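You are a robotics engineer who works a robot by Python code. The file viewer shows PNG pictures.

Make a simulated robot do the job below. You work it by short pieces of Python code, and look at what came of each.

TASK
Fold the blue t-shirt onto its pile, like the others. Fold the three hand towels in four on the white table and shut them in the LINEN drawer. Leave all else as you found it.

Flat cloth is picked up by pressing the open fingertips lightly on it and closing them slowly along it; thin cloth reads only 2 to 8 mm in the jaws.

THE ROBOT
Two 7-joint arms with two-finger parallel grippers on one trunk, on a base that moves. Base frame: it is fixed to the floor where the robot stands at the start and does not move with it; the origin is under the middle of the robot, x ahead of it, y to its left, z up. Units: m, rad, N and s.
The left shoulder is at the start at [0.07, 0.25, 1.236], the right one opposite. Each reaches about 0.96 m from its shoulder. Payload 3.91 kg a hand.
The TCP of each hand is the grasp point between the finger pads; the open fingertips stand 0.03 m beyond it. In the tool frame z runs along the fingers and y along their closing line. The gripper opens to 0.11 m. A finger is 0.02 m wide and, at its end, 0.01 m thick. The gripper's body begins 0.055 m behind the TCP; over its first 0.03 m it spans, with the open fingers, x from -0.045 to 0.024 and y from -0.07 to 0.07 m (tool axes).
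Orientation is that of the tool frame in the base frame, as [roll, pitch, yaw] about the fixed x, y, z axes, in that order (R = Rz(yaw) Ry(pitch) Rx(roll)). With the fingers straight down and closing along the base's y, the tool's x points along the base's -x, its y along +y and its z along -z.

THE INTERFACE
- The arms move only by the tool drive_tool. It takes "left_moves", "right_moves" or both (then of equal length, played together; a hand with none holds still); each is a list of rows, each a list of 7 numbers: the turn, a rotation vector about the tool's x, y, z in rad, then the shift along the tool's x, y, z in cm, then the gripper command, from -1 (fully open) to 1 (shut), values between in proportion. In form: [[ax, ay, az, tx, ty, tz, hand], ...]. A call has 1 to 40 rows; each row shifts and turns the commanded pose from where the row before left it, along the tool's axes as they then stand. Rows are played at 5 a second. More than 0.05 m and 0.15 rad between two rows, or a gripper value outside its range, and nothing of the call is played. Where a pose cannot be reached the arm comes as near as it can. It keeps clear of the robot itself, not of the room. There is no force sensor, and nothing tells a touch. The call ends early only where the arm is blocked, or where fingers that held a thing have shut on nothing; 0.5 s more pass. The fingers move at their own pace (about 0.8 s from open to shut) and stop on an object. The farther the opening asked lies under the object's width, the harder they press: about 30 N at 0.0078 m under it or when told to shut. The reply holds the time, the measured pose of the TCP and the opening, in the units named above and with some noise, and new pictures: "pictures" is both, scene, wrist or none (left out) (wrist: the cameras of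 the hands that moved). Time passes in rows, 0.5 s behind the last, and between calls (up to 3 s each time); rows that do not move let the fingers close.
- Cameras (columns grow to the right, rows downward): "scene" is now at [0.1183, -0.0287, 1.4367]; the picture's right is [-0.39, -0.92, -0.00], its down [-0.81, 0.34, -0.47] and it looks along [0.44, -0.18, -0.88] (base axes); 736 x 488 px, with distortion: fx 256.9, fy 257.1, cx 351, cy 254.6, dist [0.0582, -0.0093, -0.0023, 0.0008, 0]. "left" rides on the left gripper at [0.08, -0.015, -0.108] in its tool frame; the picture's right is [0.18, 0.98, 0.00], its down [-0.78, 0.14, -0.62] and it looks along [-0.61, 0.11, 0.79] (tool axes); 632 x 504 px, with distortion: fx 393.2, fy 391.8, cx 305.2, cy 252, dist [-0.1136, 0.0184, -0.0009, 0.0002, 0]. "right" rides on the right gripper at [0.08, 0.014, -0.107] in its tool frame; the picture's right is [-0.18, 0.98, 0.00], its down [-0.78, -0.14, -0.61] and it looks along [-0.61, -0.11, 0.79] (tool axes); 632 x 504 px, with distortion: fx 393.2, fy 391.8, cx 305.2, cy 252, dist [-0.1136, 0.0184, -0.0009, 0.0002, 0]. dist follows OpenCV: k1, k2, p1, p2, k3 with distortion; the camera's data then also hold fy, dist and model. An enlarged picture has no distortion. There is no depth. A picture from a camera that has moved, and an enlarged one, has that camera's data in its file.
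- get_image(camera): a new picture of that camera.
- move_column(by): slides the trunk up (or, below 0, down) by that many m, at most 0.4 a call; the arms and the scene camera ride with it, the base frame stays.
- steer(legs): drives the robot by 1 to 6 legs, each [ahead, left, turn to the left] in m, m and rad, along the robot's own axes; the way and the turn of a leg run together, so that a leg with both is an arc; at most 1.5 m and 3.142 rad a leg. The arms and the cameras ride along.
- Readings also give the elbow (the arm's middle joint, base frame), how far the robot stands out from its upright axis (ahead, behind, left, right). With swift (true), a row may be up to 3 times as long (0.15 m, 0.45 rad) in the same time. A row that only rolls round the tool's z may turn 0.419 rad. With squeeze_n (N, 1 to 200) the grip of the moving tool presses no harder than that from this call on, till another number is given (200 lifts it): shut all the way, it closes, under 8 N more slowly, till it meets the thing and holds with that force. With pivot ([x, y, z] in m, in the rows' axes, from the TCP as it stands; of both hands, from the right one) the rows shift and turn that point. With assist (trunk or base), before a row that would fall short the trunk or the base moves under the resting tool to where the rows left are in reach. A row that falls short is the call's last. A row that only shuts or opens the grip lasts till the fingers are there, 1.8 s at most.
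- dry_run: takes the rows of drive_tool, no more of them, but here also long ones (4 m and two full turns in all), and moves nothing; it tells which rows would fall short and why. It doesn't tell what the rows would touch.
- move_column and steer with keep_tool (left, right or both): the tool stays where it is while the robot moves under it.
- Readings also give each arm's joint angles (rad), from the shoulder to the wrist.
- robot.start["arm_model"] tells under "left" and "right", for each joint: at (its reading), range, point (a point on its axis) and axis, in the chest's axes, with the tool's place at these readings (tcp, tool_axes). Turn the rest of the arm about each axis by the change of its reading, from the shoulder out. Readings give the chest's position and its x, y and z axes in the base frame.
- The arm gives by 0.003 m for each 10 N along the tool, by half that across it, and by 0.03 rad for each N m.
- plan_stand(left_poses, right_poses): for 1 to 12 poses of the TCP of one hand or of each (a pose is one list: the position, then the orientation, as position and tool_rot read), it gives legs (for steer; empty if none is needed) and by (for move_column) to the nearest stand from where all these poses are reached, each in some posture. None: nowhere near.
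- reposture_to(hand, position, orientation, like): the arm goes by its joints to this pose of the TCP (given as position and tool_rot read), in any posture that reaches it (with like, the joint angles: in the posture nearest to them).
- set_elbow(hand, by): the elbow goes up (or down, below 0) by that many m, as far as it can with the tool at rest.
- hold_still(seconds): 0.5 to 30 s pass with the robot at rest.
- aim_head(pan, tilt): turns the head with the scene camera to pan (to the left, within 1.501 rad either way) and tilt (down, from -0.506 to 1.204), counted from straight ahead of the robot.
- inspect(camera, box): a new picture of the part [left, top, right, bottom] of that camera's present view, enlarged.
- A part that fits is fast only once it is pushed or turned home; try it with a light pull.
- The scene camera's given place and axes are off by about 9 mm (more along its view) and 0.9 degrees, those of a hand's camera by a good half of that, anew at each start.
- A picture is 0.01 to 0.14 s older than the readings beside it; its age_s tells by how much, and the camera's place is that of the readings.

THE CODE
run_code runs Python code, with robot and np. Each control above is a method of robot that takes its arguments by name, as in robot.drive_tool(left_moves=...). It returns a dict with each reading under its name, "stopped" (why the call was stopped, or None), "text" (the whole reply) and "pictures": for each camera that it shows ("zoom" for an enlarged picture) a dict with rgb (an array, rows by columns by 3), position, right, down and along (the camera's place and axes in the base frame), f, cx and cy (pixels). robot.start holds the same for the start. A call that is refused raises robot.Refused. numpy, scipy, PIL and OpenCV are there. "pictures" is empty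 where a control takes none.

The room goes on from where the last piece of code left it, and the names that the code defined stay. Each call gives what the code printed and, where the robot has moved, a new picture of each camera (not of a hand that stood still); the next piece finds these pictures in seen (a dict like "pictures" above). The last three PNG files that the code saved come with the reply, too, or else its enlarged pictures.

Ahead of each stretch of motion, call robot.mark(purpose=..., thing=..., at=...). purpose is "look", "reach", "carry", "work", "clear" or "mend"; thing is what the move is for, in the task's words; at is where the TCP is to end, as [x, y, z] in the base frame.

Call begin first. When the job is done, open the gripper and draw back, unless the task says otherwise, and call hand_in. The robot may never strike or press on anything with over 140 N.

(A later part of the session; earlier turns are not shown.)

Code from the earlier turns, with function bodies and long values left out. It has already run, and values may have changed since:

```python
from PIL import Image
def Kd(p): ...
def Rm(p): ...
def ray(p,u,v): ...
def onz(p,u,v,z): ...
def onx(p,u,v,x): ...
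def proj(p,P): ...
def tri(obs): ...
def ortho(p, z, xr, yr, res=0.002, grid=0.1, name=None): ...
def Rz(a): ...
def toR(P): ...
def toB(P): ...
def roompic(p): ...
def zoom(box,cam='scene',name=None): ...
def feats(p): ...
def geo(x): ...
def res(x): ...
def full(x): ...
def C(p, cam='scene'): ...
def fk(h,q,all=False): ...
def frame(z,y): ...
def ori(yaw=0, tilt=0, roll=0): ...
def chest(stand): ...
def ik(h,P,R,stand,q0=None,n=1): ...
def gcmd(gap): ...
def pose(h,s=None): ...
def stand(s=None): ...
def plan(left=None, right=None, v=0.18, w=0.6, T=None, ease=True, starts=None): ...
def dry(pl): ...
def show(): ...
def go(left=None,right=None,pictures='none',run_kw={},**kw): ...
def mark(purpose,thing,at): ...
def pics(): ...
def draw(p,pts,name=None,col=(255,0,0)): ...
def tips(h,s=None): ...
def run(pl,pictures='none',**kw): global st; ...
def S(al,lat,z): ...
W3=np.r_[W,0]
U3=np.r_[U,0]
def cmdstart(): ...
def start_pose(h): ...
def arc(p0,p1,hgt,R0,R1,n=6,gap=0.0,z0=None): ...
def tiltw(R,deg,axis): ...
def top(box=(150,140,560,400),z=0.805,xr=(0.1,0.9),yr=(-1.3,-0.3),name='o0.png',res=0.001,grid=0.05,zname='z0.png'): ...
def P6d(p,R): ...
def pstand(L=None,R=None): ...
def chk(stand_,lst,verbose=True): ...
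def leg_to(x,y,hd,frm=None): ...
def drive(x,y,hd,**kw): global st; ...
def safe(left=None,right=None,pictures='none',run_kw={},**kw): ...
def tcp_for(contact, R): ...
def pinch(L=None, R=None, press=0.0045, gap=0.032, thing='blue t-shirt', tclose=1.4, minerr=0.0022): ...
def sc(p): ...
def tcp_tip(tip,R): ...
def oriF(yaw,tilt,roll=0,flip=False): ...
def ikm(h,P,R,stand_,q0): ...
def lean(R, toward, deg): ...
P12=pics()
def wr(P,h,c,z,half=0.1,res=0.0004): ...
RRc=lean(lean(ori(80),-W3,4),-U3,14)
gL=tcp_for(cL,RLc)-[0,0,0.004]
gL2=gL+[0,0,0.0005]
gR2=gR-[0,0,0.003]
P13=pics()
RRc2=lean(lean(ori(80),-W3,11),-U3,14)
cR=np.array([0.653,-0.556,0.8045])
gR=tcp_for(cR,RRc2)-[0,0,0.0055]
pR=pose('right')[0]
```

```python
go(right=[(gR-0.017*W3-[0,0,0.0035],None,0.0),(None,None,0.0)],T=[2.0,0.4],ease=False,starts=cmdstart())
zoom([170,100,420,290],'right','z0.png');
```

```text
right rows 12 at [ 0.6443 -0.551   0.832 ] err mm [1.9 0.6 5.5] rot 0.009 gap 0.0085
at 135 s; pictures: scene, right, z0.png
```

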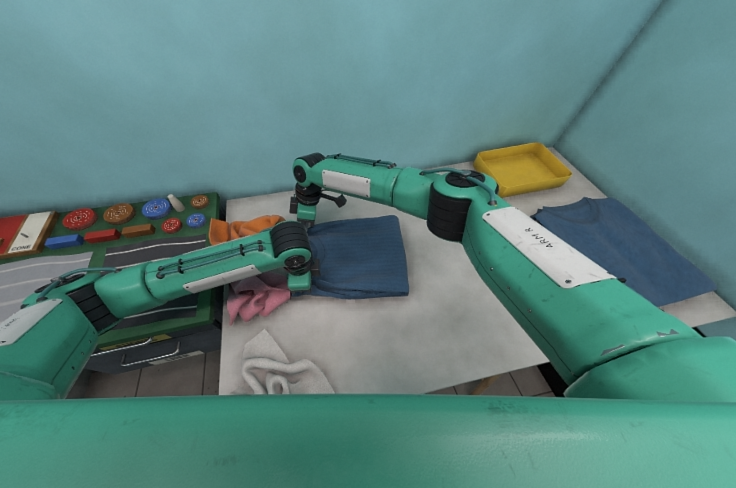

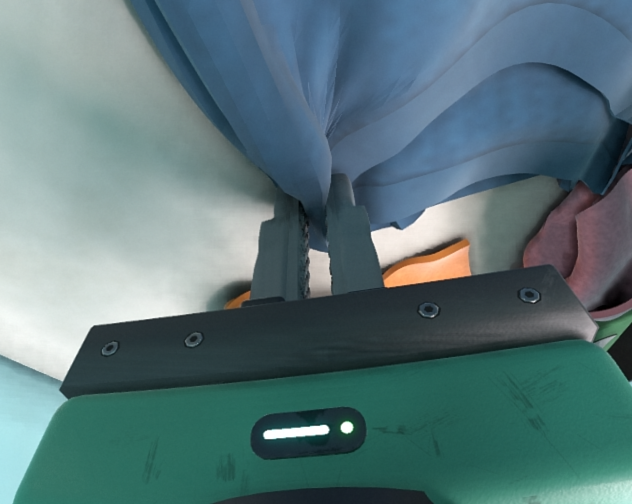

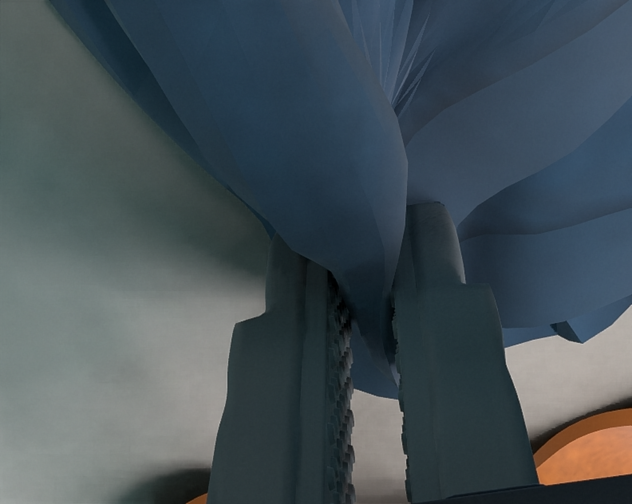

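```python
def tip(h): p,R=pose(h); return p+0.03*R[:,2]
tL,tR=tip('left'),tip('right'); print(sc(tL),sc(tR))
D2=(sc(tR)[1]-sc(tL)[1])/2
def pk(c,phi,tilt,hang,dl=0,dr=0,inL=6,inR=8,yL=0,yR=0,gap=0.0):
    # c: mid point of the finger tips; phi: heading of the collar direction (deg); tilt: fingers point toward the collar direction; hang 0..1
    f=np.array([np.cos(np.radians(phi)),np.sin(np.radians(phi)),0]); l=np.array([-f[1],f[0],0]); c=np.array(c,float)
    off=0.009*(f*np.cos(hang*np.pi/2)+np.array([0,0,1.])*np.sin(hang*np.pi/2))
    RL=oriF(phi+yL,tilt+dl,-inL,True); RR=oriF(phi+yR,tilt+dr,inR,False)
    return (tcp_tip(c+D2*l-off,RL),RL,gap),(tcp_tip(c-D2*l+off,RR),RR,gap)
k=pk((tL+tR)/2,80.3,0,0,dr=14,inL=5,inR=11)
print(k[0][0],pose('left')[0],k[1][0],pose('right')[0]); print(k[0][1]-pose('left')[1],k[1][1]-pose('right')[1])
def seq(*ks): return dict(left=[k[0] for k in ks],right=[k[1] for k in ks])
mark('carry','blue t-shirt',(0.49,-1.30,0.875))
safe(**seq(pk(S(0.06,0,0.905),80.3,8,0.4,dr=10,inR=10)),v=0.09)
zoom([220,170,460,330],name='z0.png');
```

```text
[ 0.0547 -0.081 ] [0.0356 0.0847]
[ 0.471  -0.5328  0.8357] [ 0.4708 -0.5332  0.838 ] [ 0.6444 -0.5514  0.8344] [ 0.6443 -0.551   0.832 ]
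[[-0.0074  0.0017 -0.0042]
 [ 0.0013  0.0068  0.0065]
 [ 0.005  -0.0053 -0.0005]] [[ 0.0092 -0.0007 -0.0059]
 [-0.003  -0.0093 -0.0064]
 [ 0.0055  0.0025 -0.0009]]
9 rows: every row is in reach
left rows 9 at [ 0.4645 -0.5496  0.9298] err mm [-1.2 -0.1  0.5] rot 0.007 gap 0.006
right rows 9 at [ 0.639  -0.5689  0.9382] err mm [ 0.1  0.4 -0.2] rot 0.007 gap 0.0069
at 137 s; pictures: scene, right, left, z0.png
```

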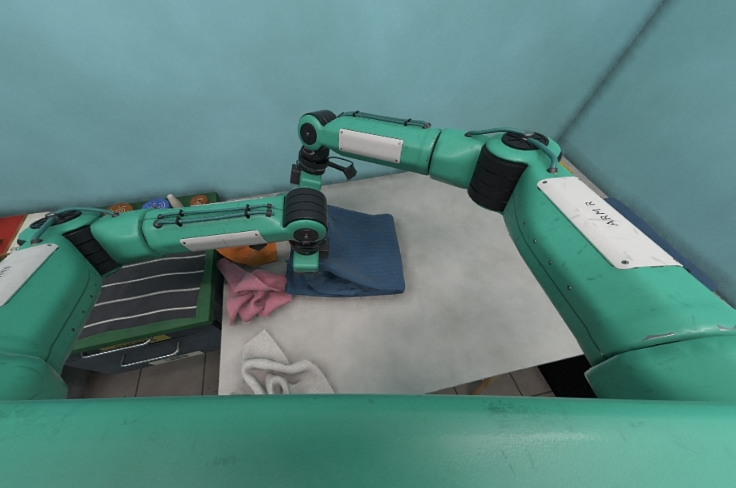

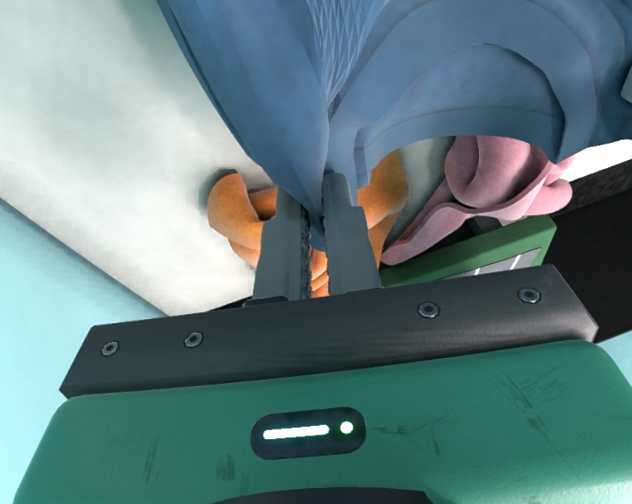

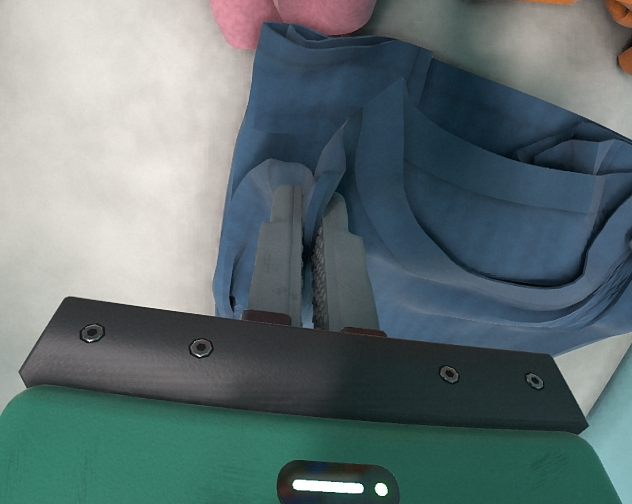

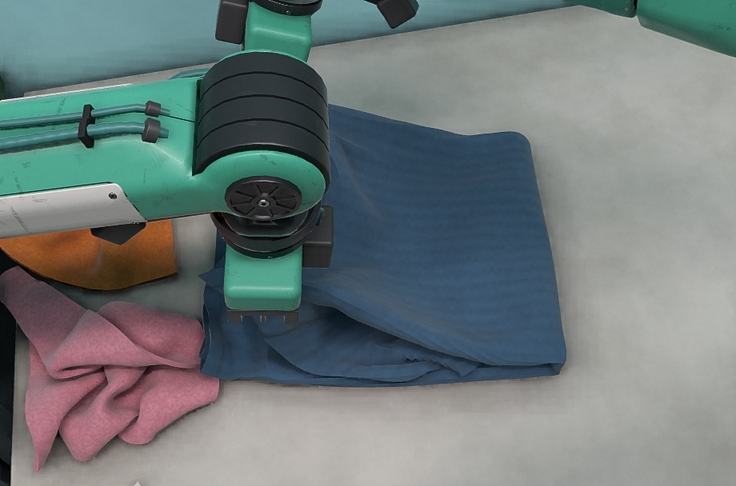

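```python
mark('mend','blue t-shirt',S(0.05,-0.10,0.835))
k=pk(S(0.048,0.0,0.818),80.3,0,0,dr=14,inL=8,inR=11)
safe(**seq(k),v=0.1)
RLc2=lean(ori(-100),W3,11)
cL=np.array([0.455,-0.530,0.8075]); gL=tcp_for(cL,RLc2)-[0,0,0.0055]
pL=pose('left')[0]
safe(left=[(pL-0.006*W3+[0,0,0.002],None,0.025),(gL+[0,0,0.03],RLc2,0.05)],T=[0.4,0.6])
P14=pics()
Image.fromarray(wr(P14,'left',cL,0.806,0.08,0.0003)).save('o0.png')
zoom([260,250,420,320],name='z0.png');
```

```text
7 rows: every row is in reach
left rows 7 at [ 0.4672 -0.5347  0.8477] err mm [ 0.1  0.3 -0. ] rot 0.007 gap 0.006
right rows 7 at [ 0.6427 -0.5529  0.8467] err mm [0.6 1.  0.1] rot 0.003 gap 0.0069
5 rows: every row is in reach
left rows 5 at [ 0.4492 -0.528   0.8612] err mm [-0.1  1.  -0.2] rot 0.003 gap 0.0499
at 141 s; pictures: scene, right, left, o0.png, z0.png
```

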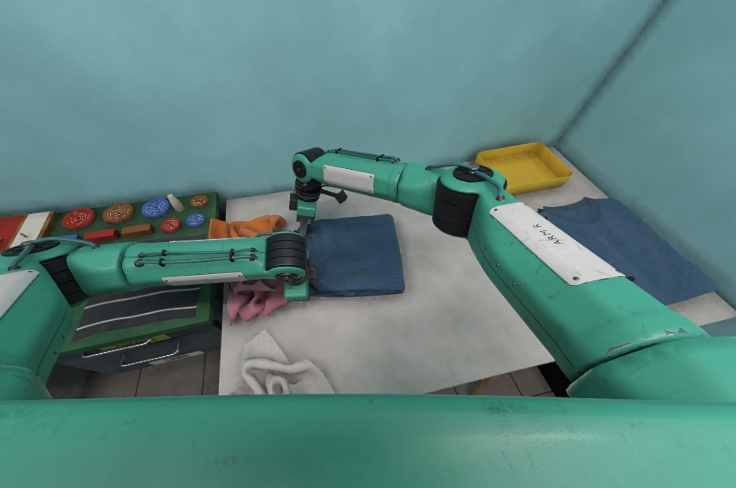

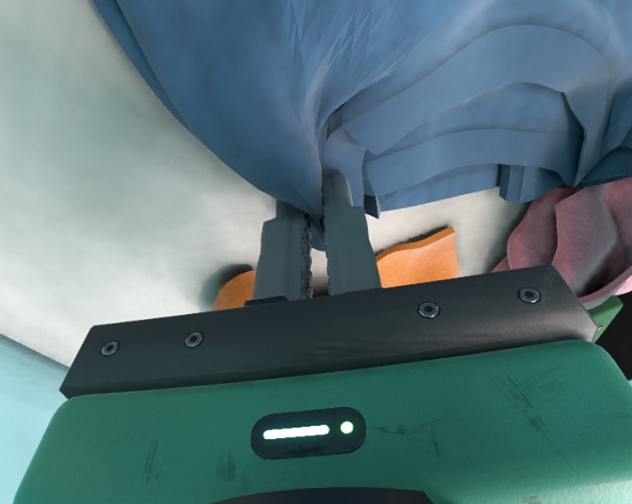

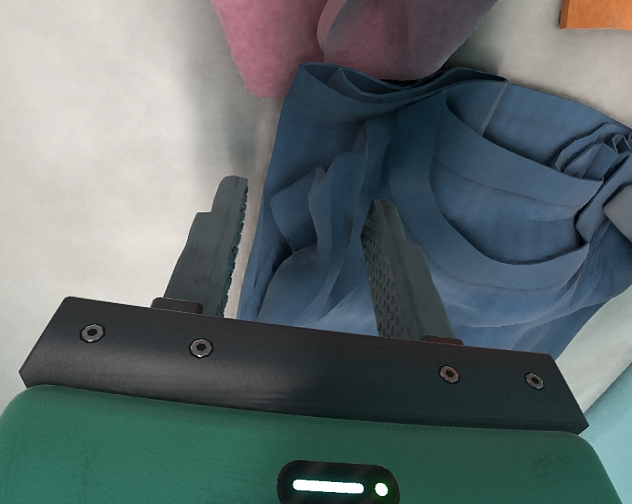

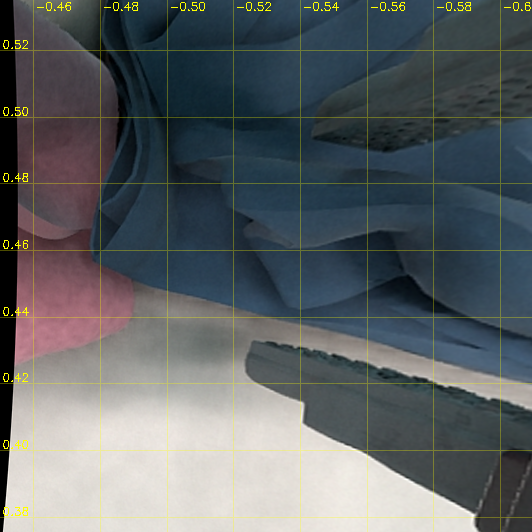

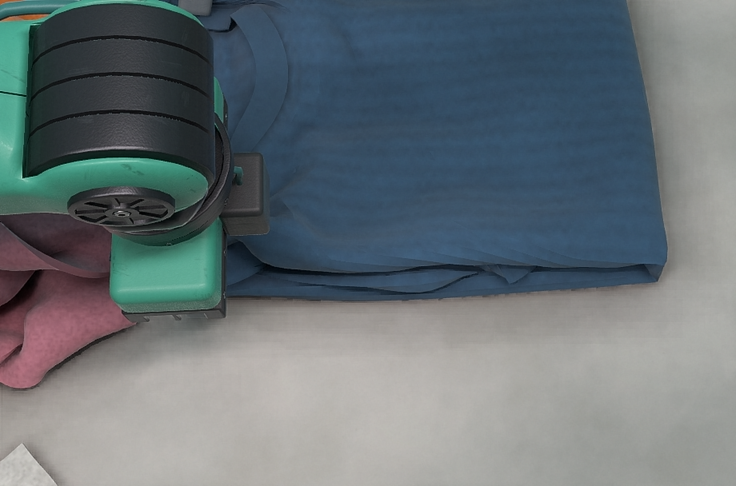

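```python
cL=np.array([0.4665,-0.534,0.8075]); gL=tcp_for(cL,RLc2)-[0,0,0.0055]
safe(left=[(gL+[0,0,0.022],RLc2,0.056),(gL,None,0.056)],v=0.07)
e=pose('left')[0][2]-gL[2]; ex=float(np.clip(0.005-e,-0.003,0.004)); print(e)
go(left=[(gL-[0,0,ex],None,0.056),(gL+0.014*W3-[0,0,ex+0.0042],None,0.0),(None,None,0.0)],T=[0.2,2.0,0.4],ease=False,starts=cmdstart())
zoom([190,80,440,270],'left','z1.png');
```

```text
5 rows: every row is in reach
left rows 5 at [ 0.4608 -0.5341  0.8373] err mm [-0.1 -1.2  5.9] rot 0.004 gap 0.0552
0.0058510633595945105
left rows 13 at [ 0.4737 -0.5366  0.8342] err mm [-0.9 -1.3  6.1] rot 0.012 gap 0.0092
at 146 s; pictures: scene, left, z1.png
```

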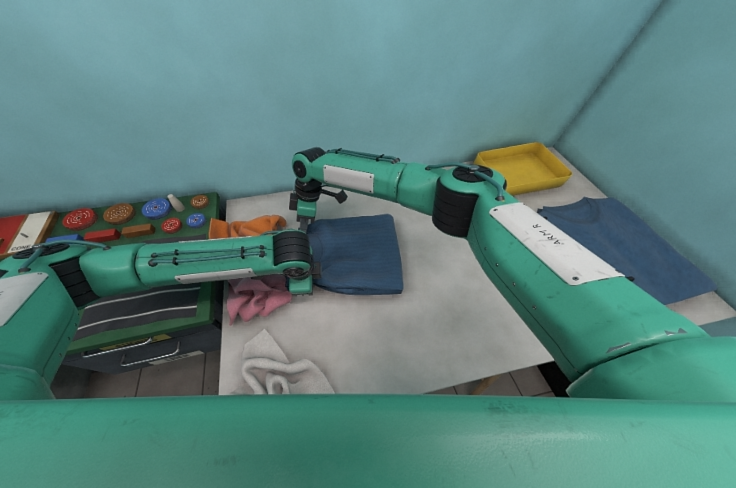

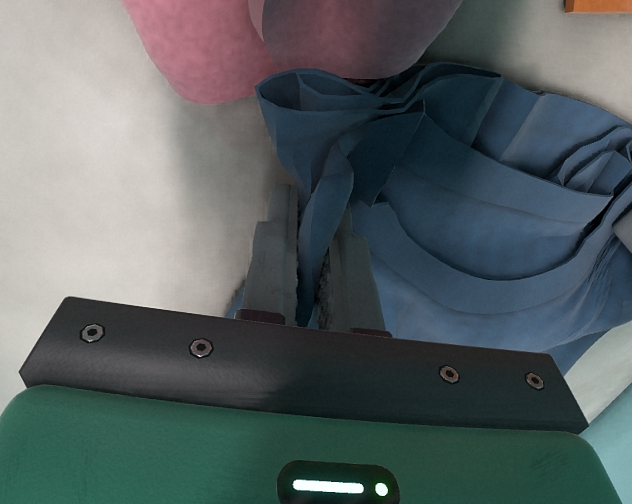

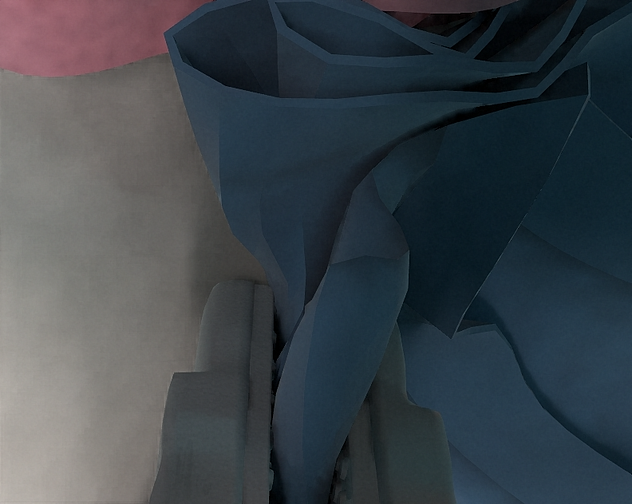

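```python
print(sc(tip('left')),sc(tip('right')))
mark('carry','blue t-shirt',(0.49,-1.30,0.875))
safe(**seq(pk(S(0.06,0,0.92),80.3,8,0.4,dr=10,inL=10,inR=10)),v=0.09)
zoom([220,170,460,330],name='z0.png');
def path_hi():
    return [pk(S(0.09,-0.01,1.05),76,18,0.8,dr=8,inL=9,inR=9),pk(S(0.16,-0.01,1.16),64,28,1,dr=6,inL=8,inR=8),pk((0.535,-0.75,1.18),45,38,1,dr=3,inL=10,inR=5,yL=-5,yR=-5),pk((0.54,-0.83,1.18),30.5,42,1,inL=14,inR=0,yL=-12,yR=-12)]
dry(plan(**seq(*path_hi()),v=0.13,w=0.45))
```

```text
[ 0.0577 -0.0744] [0.0385 0.0829]
9 rows: every row is in reach
left rows 9 at [ 0.4641 -0.5498  0.9438] err mm [ 0.4 -0.7 -0.2] rot 0.003 gap 0.0087
right rows 9 at [ 0.6397 -0.5686  0.9527] err mm [ 0.8  0.7 -0.7] rot 0.009 gap 0.0069
24 rows: every row is in reach
at 149 s; pictures: scene, right, left, z0.png
```

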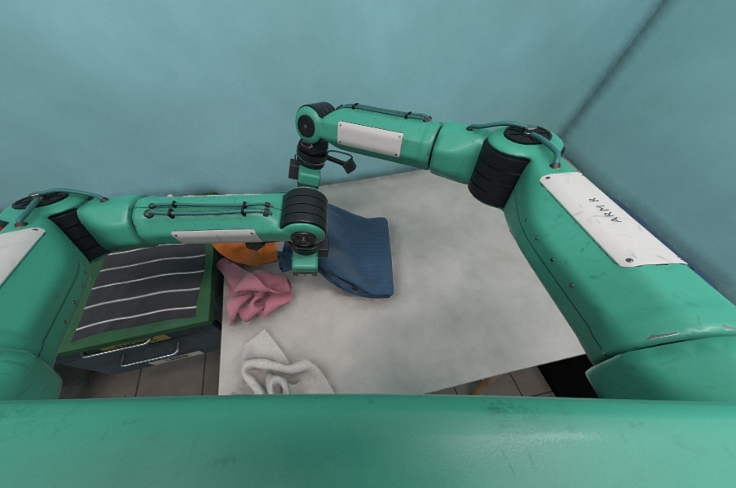

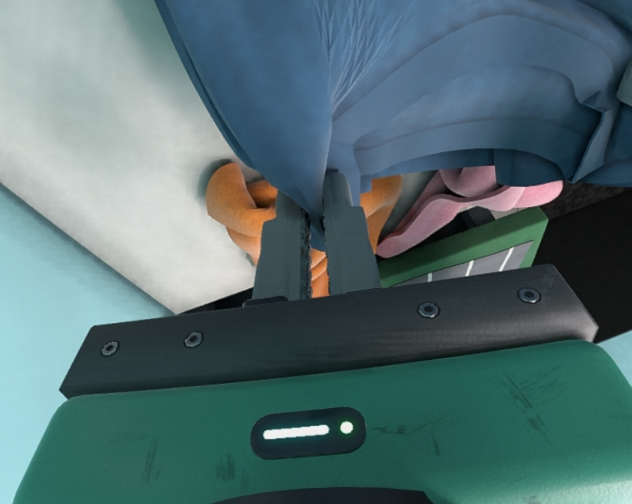

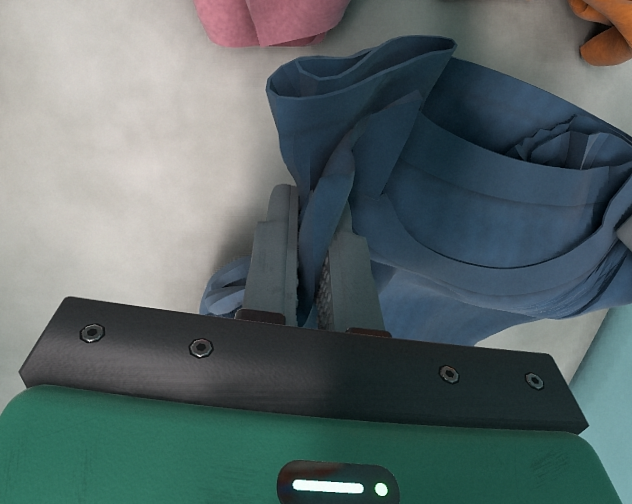

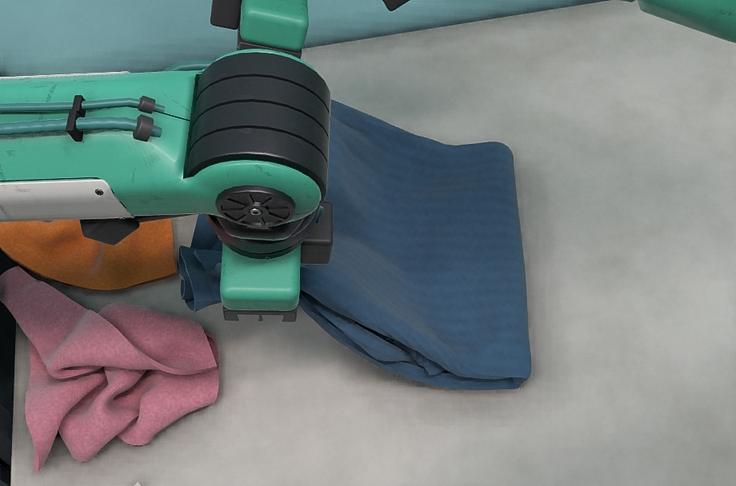

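```python
safe(**seq(*path_hi()),v=0.13,w=0.45); show()
zoom([200,60,520,330],name='z0.png');
```

```text
24 rows: every row is in reach
left rows 24 at [ 0.4767 -0.7573  1.1932] err mm [-0.5  0.6  0.6] rot 0.008 gap 0.0076
right rows 24 at [ 0.5608 -0.9087  1.2096] err mm [-2.2 -0.9 -1.7] rot 0.005 gap 0.0064
left [ 0.4767 -0.7573  1.1932] z [ 0.7  -0.02 -0.72] y [ 0.16 -0.97  0.18] gap 0.0076 q [2.122, -0.007, -1.782, 1.861, 1.351, -1.569, -0.829] elb [ 0.46 -0.42  1.44]
right [ 0.5608 -0.9087  1.2096] z [ 0.64  0.21 -0.74] y [-0.32  0.95  0.  ] gap 0.0064 q [1.723, 1.018, -1.44, 1.965, 1.435, -1.103, 0.459] elb [ 0.15 -1.18  1.27]
stand [ 0.005 -0.546 -0.228  1.236] t 154.6 out [0.66, 0.29, 0.31, 0.66]
at 155 s; pictures: scene, right, left, z0.png
```

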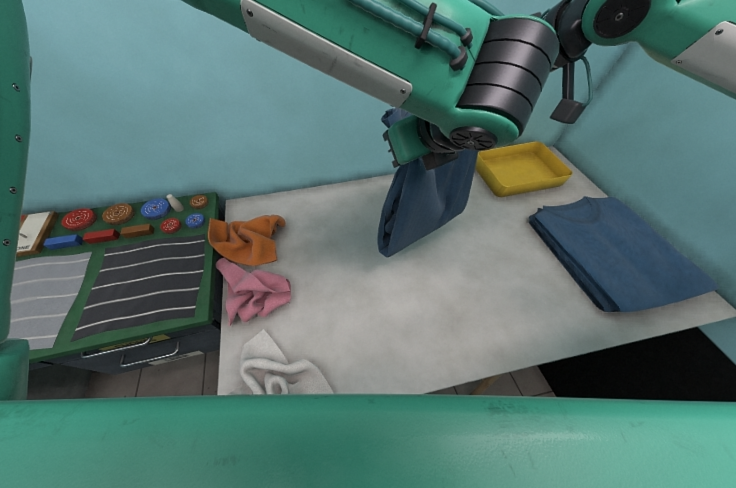

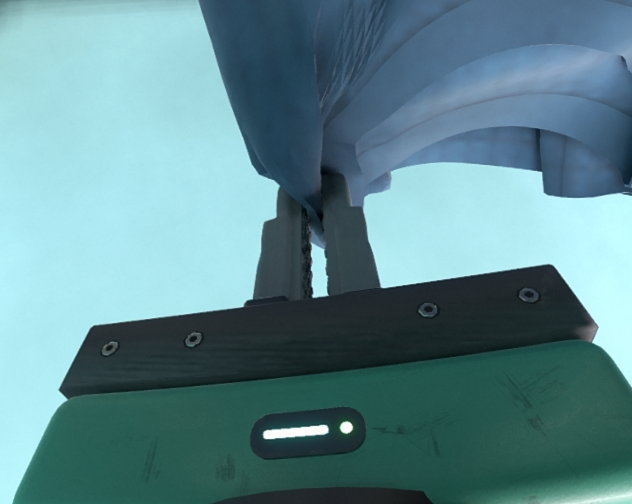

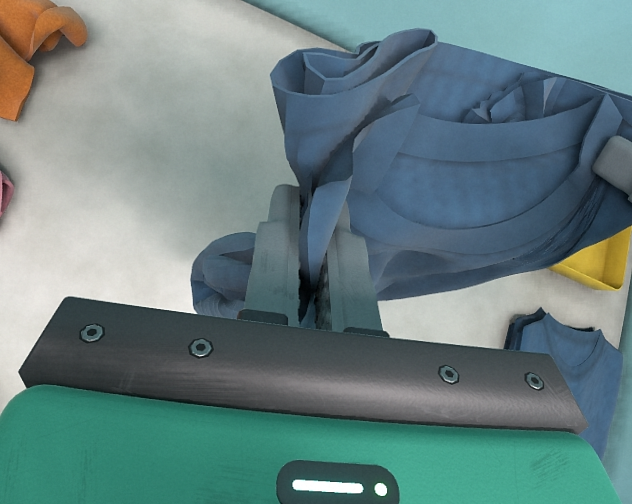

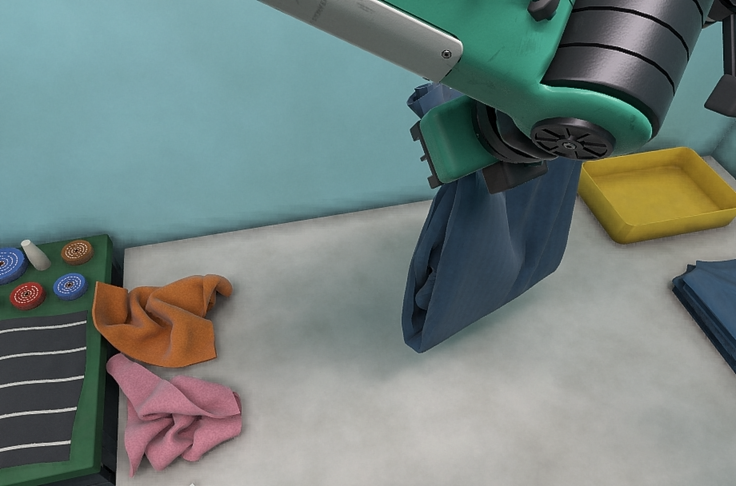

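```python
drive(-0.03,-0.80,-0.74); show()
print(tip('left'),tip('right'))
P15=pics()
zC=C(zoom([200,80,520,360],name='z0.png'))
```

```text
stopped None stand [-0.034 -0.797 -0.741  1.236]
left [ 0.2749 -1.2162  1.1929] z [ 0.6  -0.36 -0.72] y [-0.34 -0.92  0.18] gap 0.0071 q [2.122, -0.003, -1.782, 1.862, 1.349, -1.569, -0.829] elb [ 0.42 -0.91  1.44]
right [ 0.2741 -1.3899  1.2103] z [ 0.66 -0.13 -0.74] y [0.19 0.98 0.  ] gap 0.0062 q [1.724, 1.016, -1.44, 1.963, 1.435, -1.105, 0.461] elb [-0.21 -1.42  1.27]
stand [-0.034 -0.797 -0.741  1.236] t 157.9 out [0.66, 0.29, 0.31, 0.66]
[ 0.2928 -1.2269  1.1714] [ 0.2939 -1.3936  1.1881]
at 158 s; pictures: scene, right, left, z0.png
```

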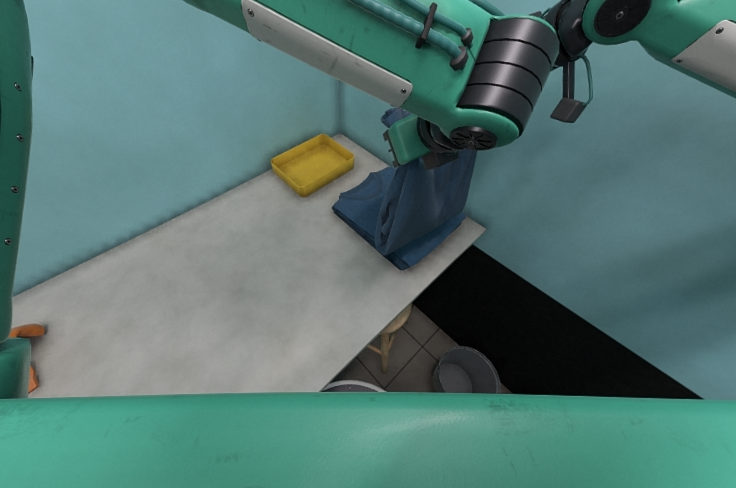

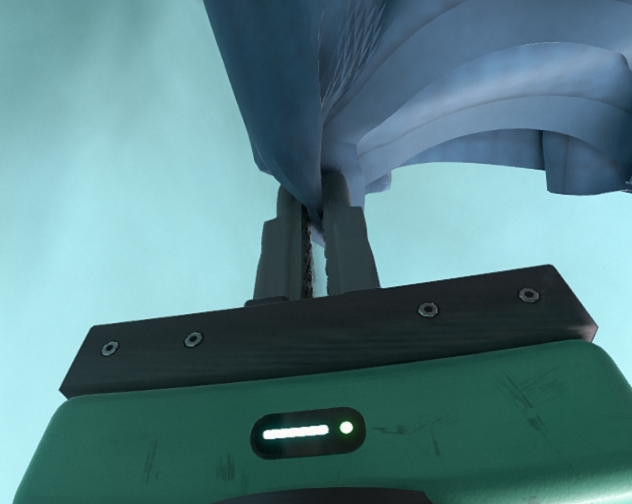

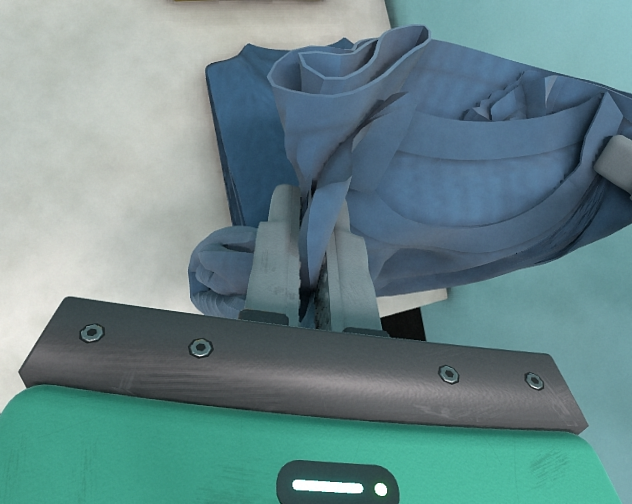

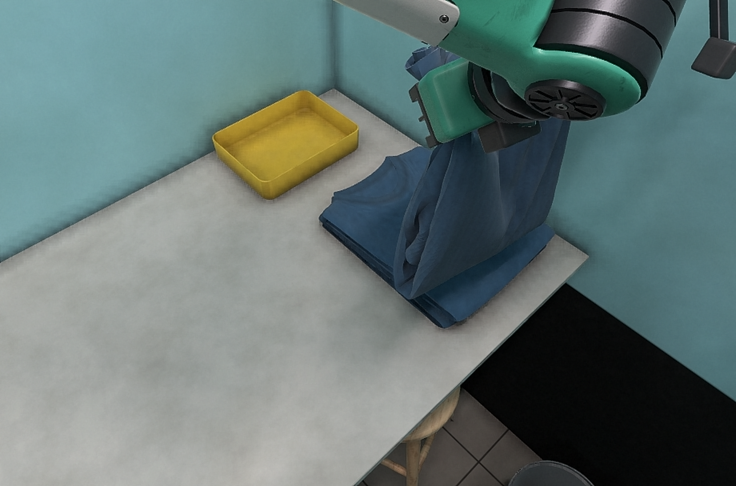

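```python
for x in (0.27,0.29,0.31): print(x,onx(zC,410,299,x),onx(zC,545,222,x))
print(tri([(zC,402,292),(C(P15['left'],'left'),190,275)]))
print('pile near L',onz(zC,455,320,0.829),'near R',onz(zC,555,232,0.827),'collar L',onz(zC,334,193,0.82),'collar R',onz(zC,386,157,0.82),'table FR',onz(zC,589,257,0.797))
print('wrist pile',onz(C(P15['left'],'left'),207,66,0.83),onz(C(P15['left'],'left'),248,44,0.82),onz(C(P15['left'],'left'),346,39,0.82),onz(C(P15['left'],'left'),445,292,0.8))
zoom([350,170,500,290],name='z0.png');
```

```text
0.27 [ 0.27   -1.1967  0.896 ] [ 0.27   -1.6178  0.7482]
0.29 [ 0.29   -1.2257  0.8434] [ 0.29   -1.6875  0.6813]
0.31 [ 0.31   -1.2548  0.7908] [ 0.31   -1.7573  0.6143]
(array([ 0.2752, -1.1805,  0.9247]), [0.0010348032749545539, 0.0010348032749545452])
pile near L [ 0.2211 -1.2571  0.829 ] near R [ 0.2205 -1.5287  0.827 ] collar L [ 0.5651 -1.3071  0.82  ] collar R [ 0.5713 -1.4535  0.82  ] table FR [ 0.1529 -1.5541  0.797 ]
wrist pile [ 0.5373 -1.2514  0.83  ] [ 0.571  -1.3141  0.82  ] [ 0.5745 -1.4641  0.82  ] [ 0.1672 -1.5547  0.8   ]
at 161 s; pictures: z0.png
```

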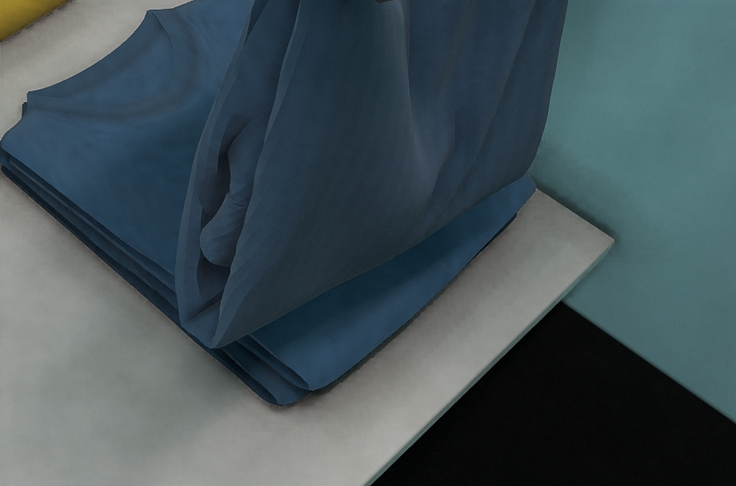

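```python
st=robot.set_elbow(hand='right',by=-0.16); print(st['stopped'],np.round(toR(st['right_elbow']),3))
K1=pk((0.285,-1.372,1.135),8,40,1,inL=14,inR=-5,yL=-16,yR=-16)
lay=[pk((0.30,-1.376,1.095),7,38,0.9,inL=14,inR=-7,yL=-13,yR=-13),pk((0.355,-1.38,1.05),5,36,0.7,inL=14,inR=-9,yL=-9,yR=-9),pk((0.425,-1.385,0.98),3,32,0.45,inL=15,inR=-11,yL=-5,yR=-5),pk((0.478,-1.385,0.915),1.5,28,0.2,inL=16,inR=-13),pk((0.50,-1.385,0.865),1.5,25,0,inL=16,inR=-14)]
dry(plan(**seq(K1,*lay),v=0.1))
safe(**seq(K1),v=0.08); show()
zC=C(zoom([340,130,540,300],name='z0.png'))
```

```text
None [-0.132 -1.41   1.113]
25 rows: every row is in reach
8 rows: every row is in reach
left rows 8 at [ 0.2566 -1.2802  1.1486] err mm [ 0.6 -0.1  0.3] rot 0.005 gap 0.0071
right rows 8 at [ 0.2773 -1.4483  1.167 ] err mm [-0.6  0.5  0.1] rot 0.004 gap 0.0062
left [ 0.2566 -1.2802  1.1486] z [ 0.58 -0.32 -0.75] y [-0.29 -0.94  0.18] gap 0.0071 q [2.018, -0.157, -1.824, 1.634, 1.326, -1.538, -0.838] elb [ 0.39 -0.96  1.4 ]
right [ 0.2773 -1.4483  1.167 ] z [ 0.62 -0.18 -0.77] y [ 0.2   0.98 -0.07] gap 0.0062 q [1.045, 0.787, -0.614, 1.848, 1.1, -1.518, 0.168] elb [-0.15 -1.41  1.1 ]
stand [-0.034 -0.797 -0.741  1.236] t 164.5 out [0.7, 0.29, 0.32, 0.62]
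at 165 s; pictures: scene, right, left, z0.png
```

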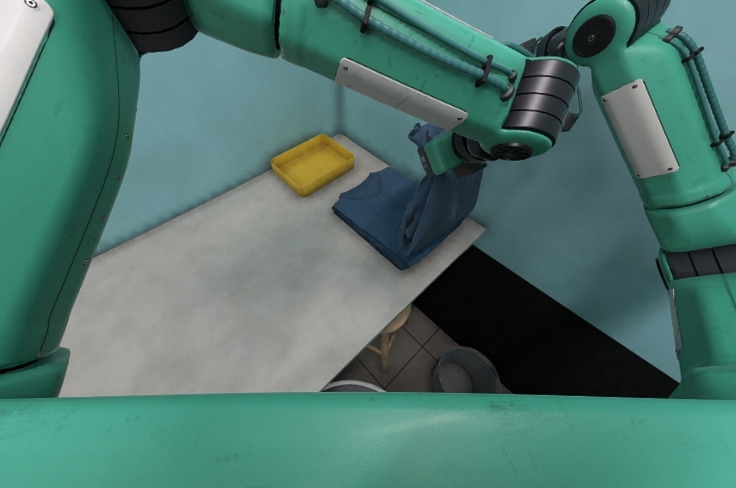

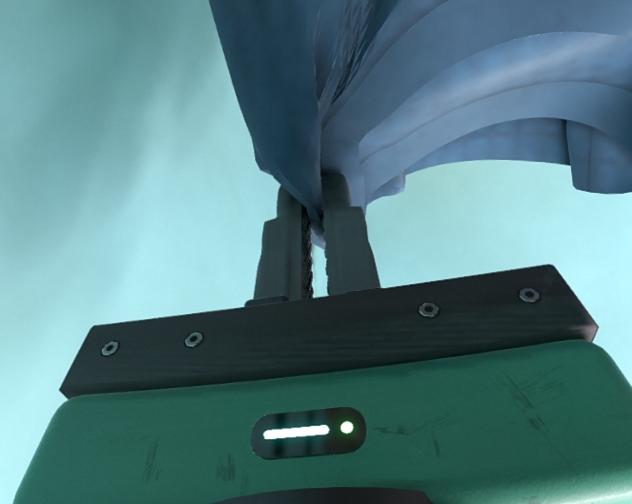

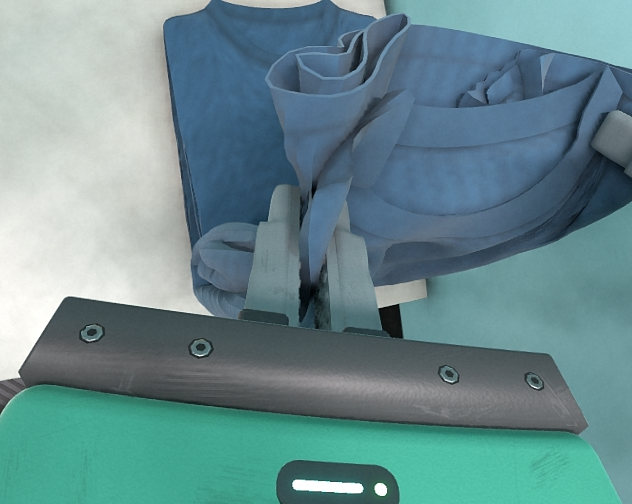

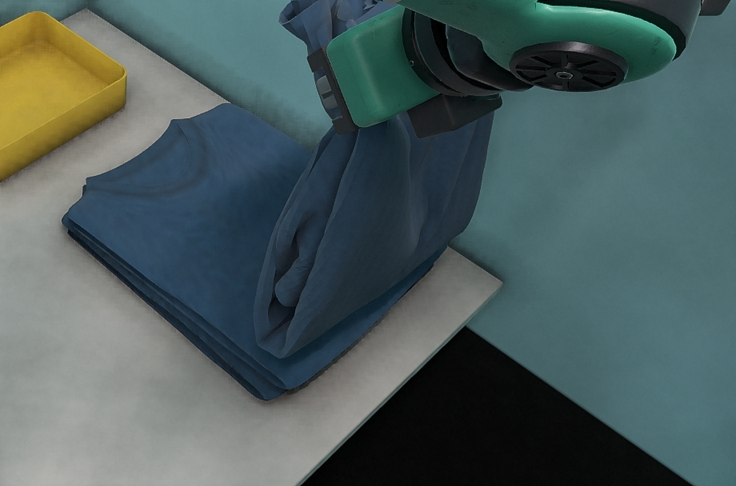

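```python
for z in (0.85,0.86,0.87): print(z,onz(zC,277,357,z),onz(zC,466,225,z))
print(tri([(zC,256,335),(C(seen['left'],'left'),191,275)]))
```

```text
0.85 [ 0.2416 -1.2647  0.85  ] [ 0.2158 -1.5412  0.85  ]
0.86 [ 0.2386 -1.2585  0.86  ] [ 0.2132 -1.5303  0.86  ]
0.87 [ 0.2356 -1.2523  0.87  ] [ 0.2106 -1.5194  0.87  ]
(array([ 0.2497, -1.2388,  0.902 ]), [0.00459758188460926, 0.0045975818846094975])
at 165 s; pictures: none, as the robot has not moved
```

```python
lay[0]=pk((0.302,-1.372,1.098),10,38,0.9,inL=14,inR=-7,yL=-14,yR=-14)
lay[1]=pk((0.355,-1.377,1.05),7,36,0.7,inL=14,inR=-9,yL=-10,yR=-10)
safe(**seq(*lay),v=0.1); show()
zC=C(zoom([310,130,510,300],name='z0.png'))
ortho(zC,0.85,(0.12,0.66),(-1.6,-1.15),res=0.0007,grid=0.025,name='o0.png');
```

```text
21 rows: every row is in reach
left rows 21 at [ 0.4756 -1.2964  0.8914] err mm [-0.8 -2.   0.3] rot 0.008 gap 0.0071
right rows 21 at [ 0.499  -1.4617  0.8928] err mm [ 0.4 -1.   1.4] rot 0.005 gap 0.0062
left [ 0.4756 -1.2964  0.8914] z [ 0.41 -0.27 -0.87] y [-0.09 -0.96  0.26] gap 0.0071 q [1.58, 0.07, -2.077, 1.286, 1.138, -1.042, -0.969] elb [ 0.49 -0.92  1.23]
right [ 0.499  -1.4617  0.8928] z [ 0.42 -0.23 -0.88] y [ 0.08  0.97 -0.22] gap 0.0062 q [1.072, 0.222, -0.956, 0.927, 0.735, -1.145, -0.152] elb [ 0.06 -1.32  1.06]
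stand [-0.034 -0.797 -0.741  1.233] t 170.4 out [0.87, 0.29, 0.34, 0.41]
at 170 s; pictures: scene, right, left, z0.png, o0.png
```

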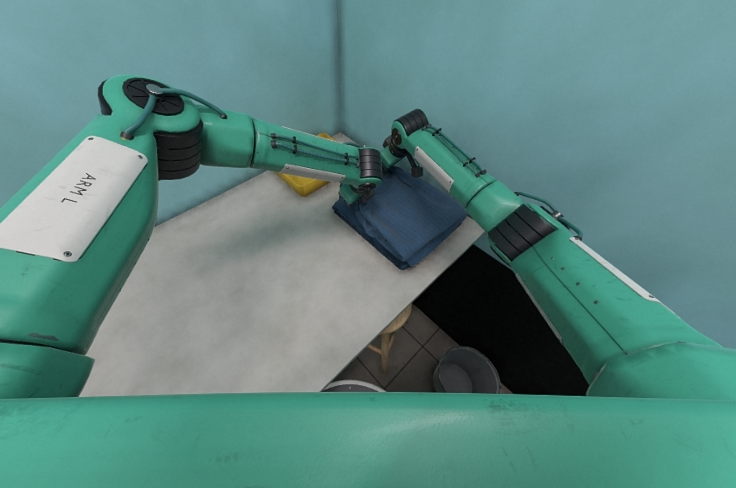

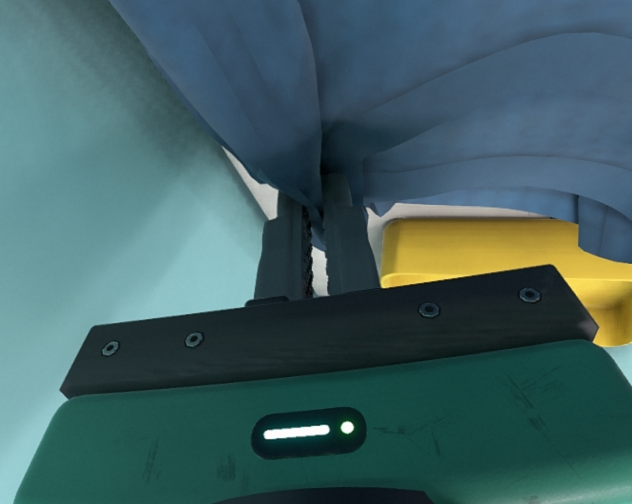

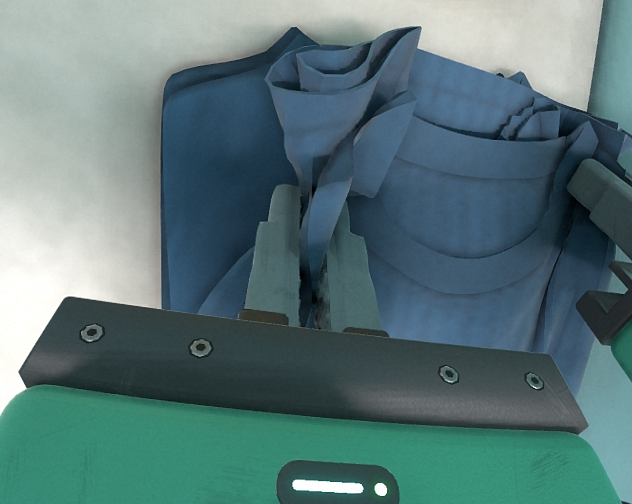

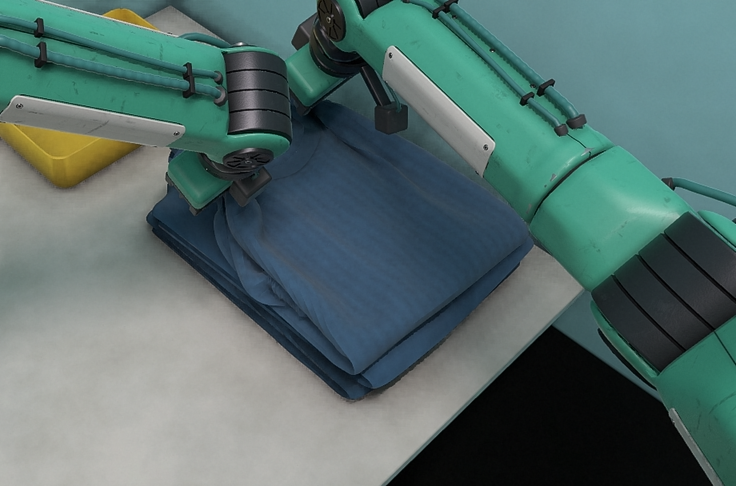

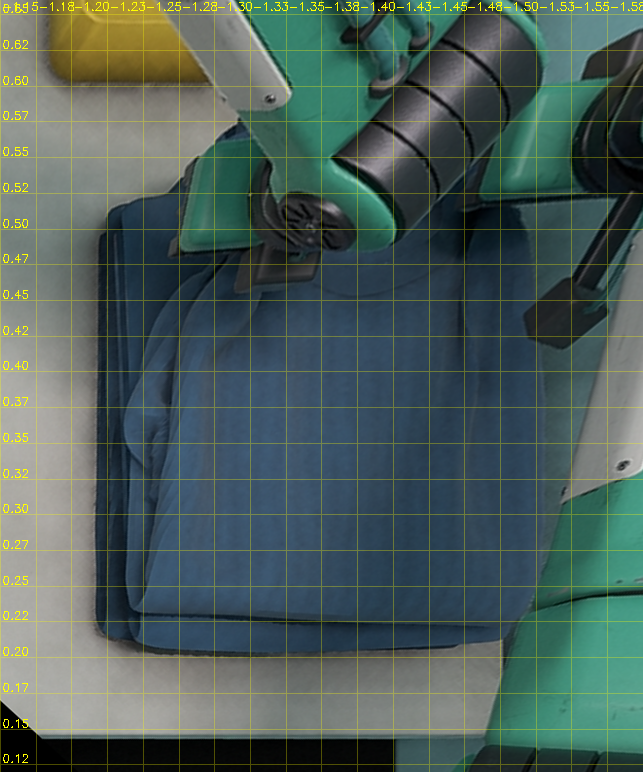

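```python
mark('clear','blue t-shirt',(0.42,-1.2,0.98))
RL=oriF(1.5,25,-12,True); RR1=oriF(1.5,25,-20); RR2=oriF(1.5,25,-25)
safe(left=[(tcp_tip((0.488,-1.291,0.854),RL),RL,0.035),(tcp_tip((0.488,-1.255,0.856),RL),RL,0.035),(tcp_tip((0.475,-1.235,0.90),RL),RL,0.035),(tcp_tip((0.44,-1.12,0.97),RL),RL,0.05)],
     right=[(tcp_tip((0.511,-1.478,0.855),RR1),RR1,0.025),(tcp_tip((0.511,-1.502,0.859),RR2),RR2,0.025),(tcp_tip((0.495,-1.49,0.905),RR2),RR2,0.025),(tcp_tip((0.36,-1.42,1.0),RR1),RR1,0.05)],T=[0.8,0.7,0.5,1.1])
show()
zC=C(zoom([310,130,510,300],name='z0.png'))
ortho(zC,0.855,(0.12,0.66),(-1.6,-1.15),res=0.0007,grid=0.025,name='o0.png');
```

```text
16 rows: every row is in reach
left rows 16 at [ 0.4265 -1.1146  0.9961] err mm [-0.9 -0.5 -0.5] rot 0.008 gap 0.0504
right rows 16 at [ 0.3472 -1.4098  1.0257] err mm [-0.6  0.2  0.2] rot 0.004 gap 0.0504
left [ 0.4265 -1.1146  0.9961] z [ 0.42 -0.2  -0.88] y [-0.06 -0.98  0.2 ] gap 0.0504 q [1.841, 0.393, -2.068, 2.012, 1.15, -1.285, -0.696] elb [ 0.55 -0.81  1.33]
right [ 0.3472 -1.4098  1.0257] z [ 0.41 -0.33 -0.85] y [ 0.12  0.94 -0.31] gap 0.0504 q [1.012, 0.599, -0.911, 1.744, 0.744, -1.548, 0.15] elb [-0.08 -1.39  1.07]
stand [-0.034 -0.797 -0.741  1.236] t 174.0 out [0.74, 0.29, 0.46, 0.55]
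at 174 s; pictures: scene, right, left, z0.png, o0.png
```

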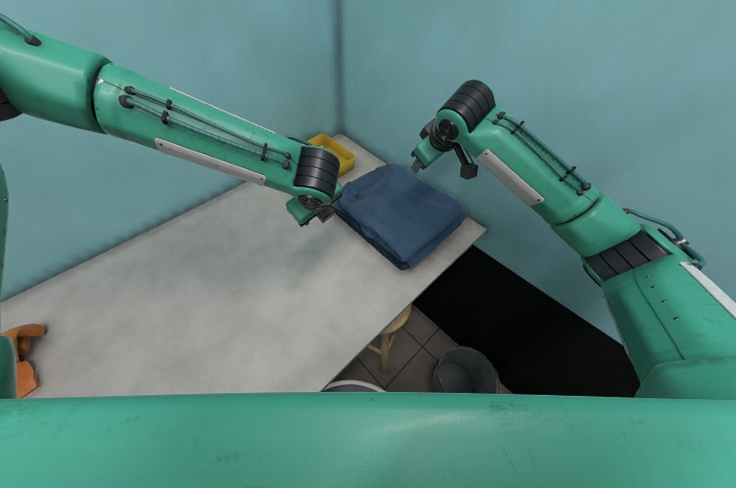

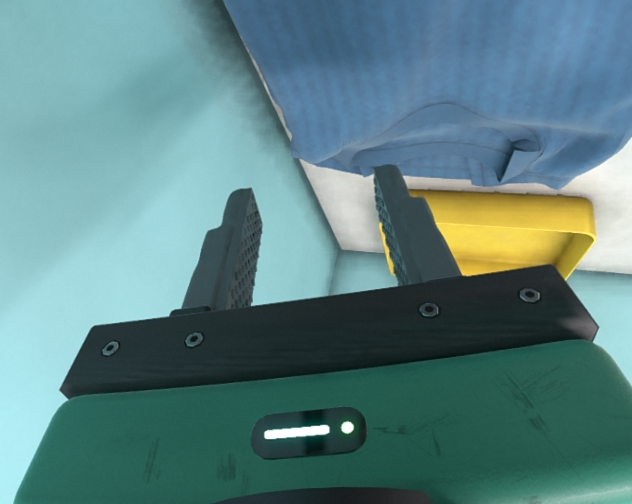

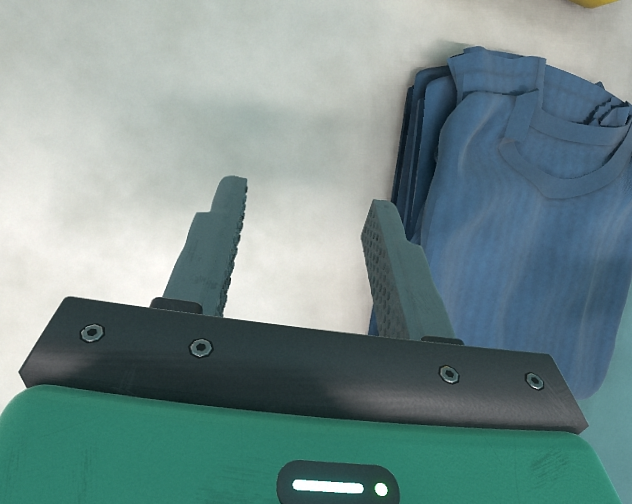

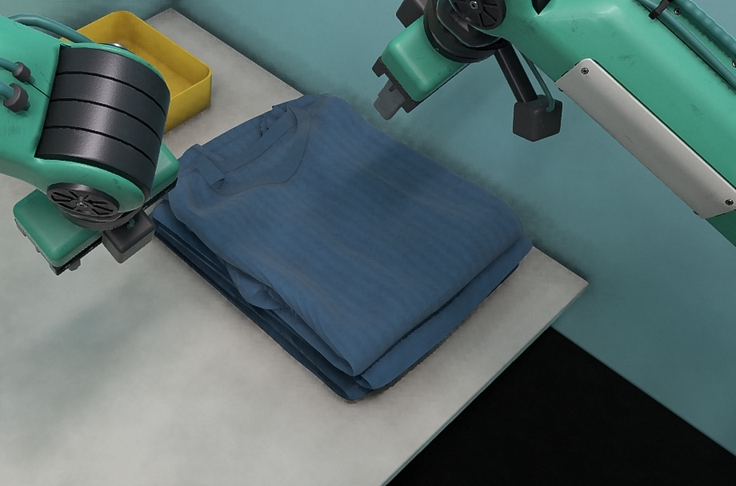

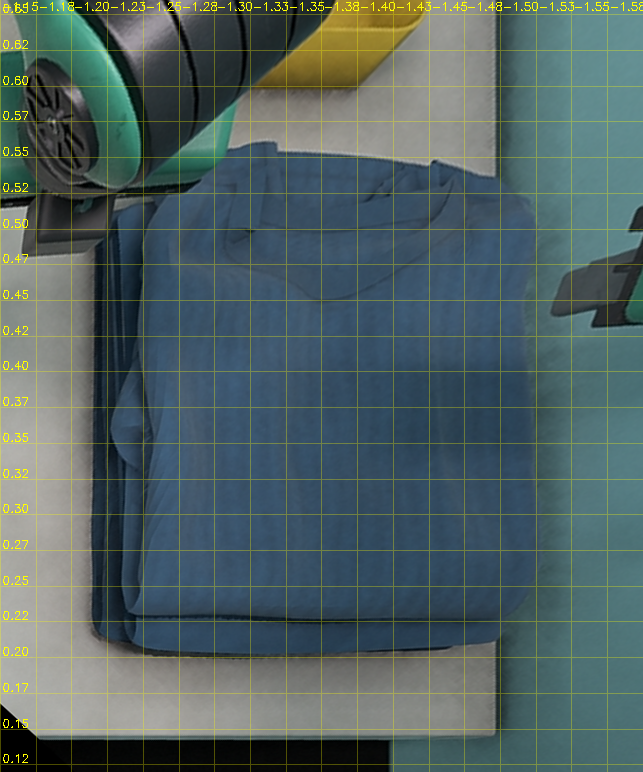

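```python
zl=C(zoom([390,20,632,260],'left','z0.png'),'left'); zr=C(zoom([280,30,632,230],'right','z1.png'),'right'); zh=C(zoom([325,155,425,225],name='z2.png'))
```

```text
at 174 s; pictures: z0.png, z1.png, z2.png
```

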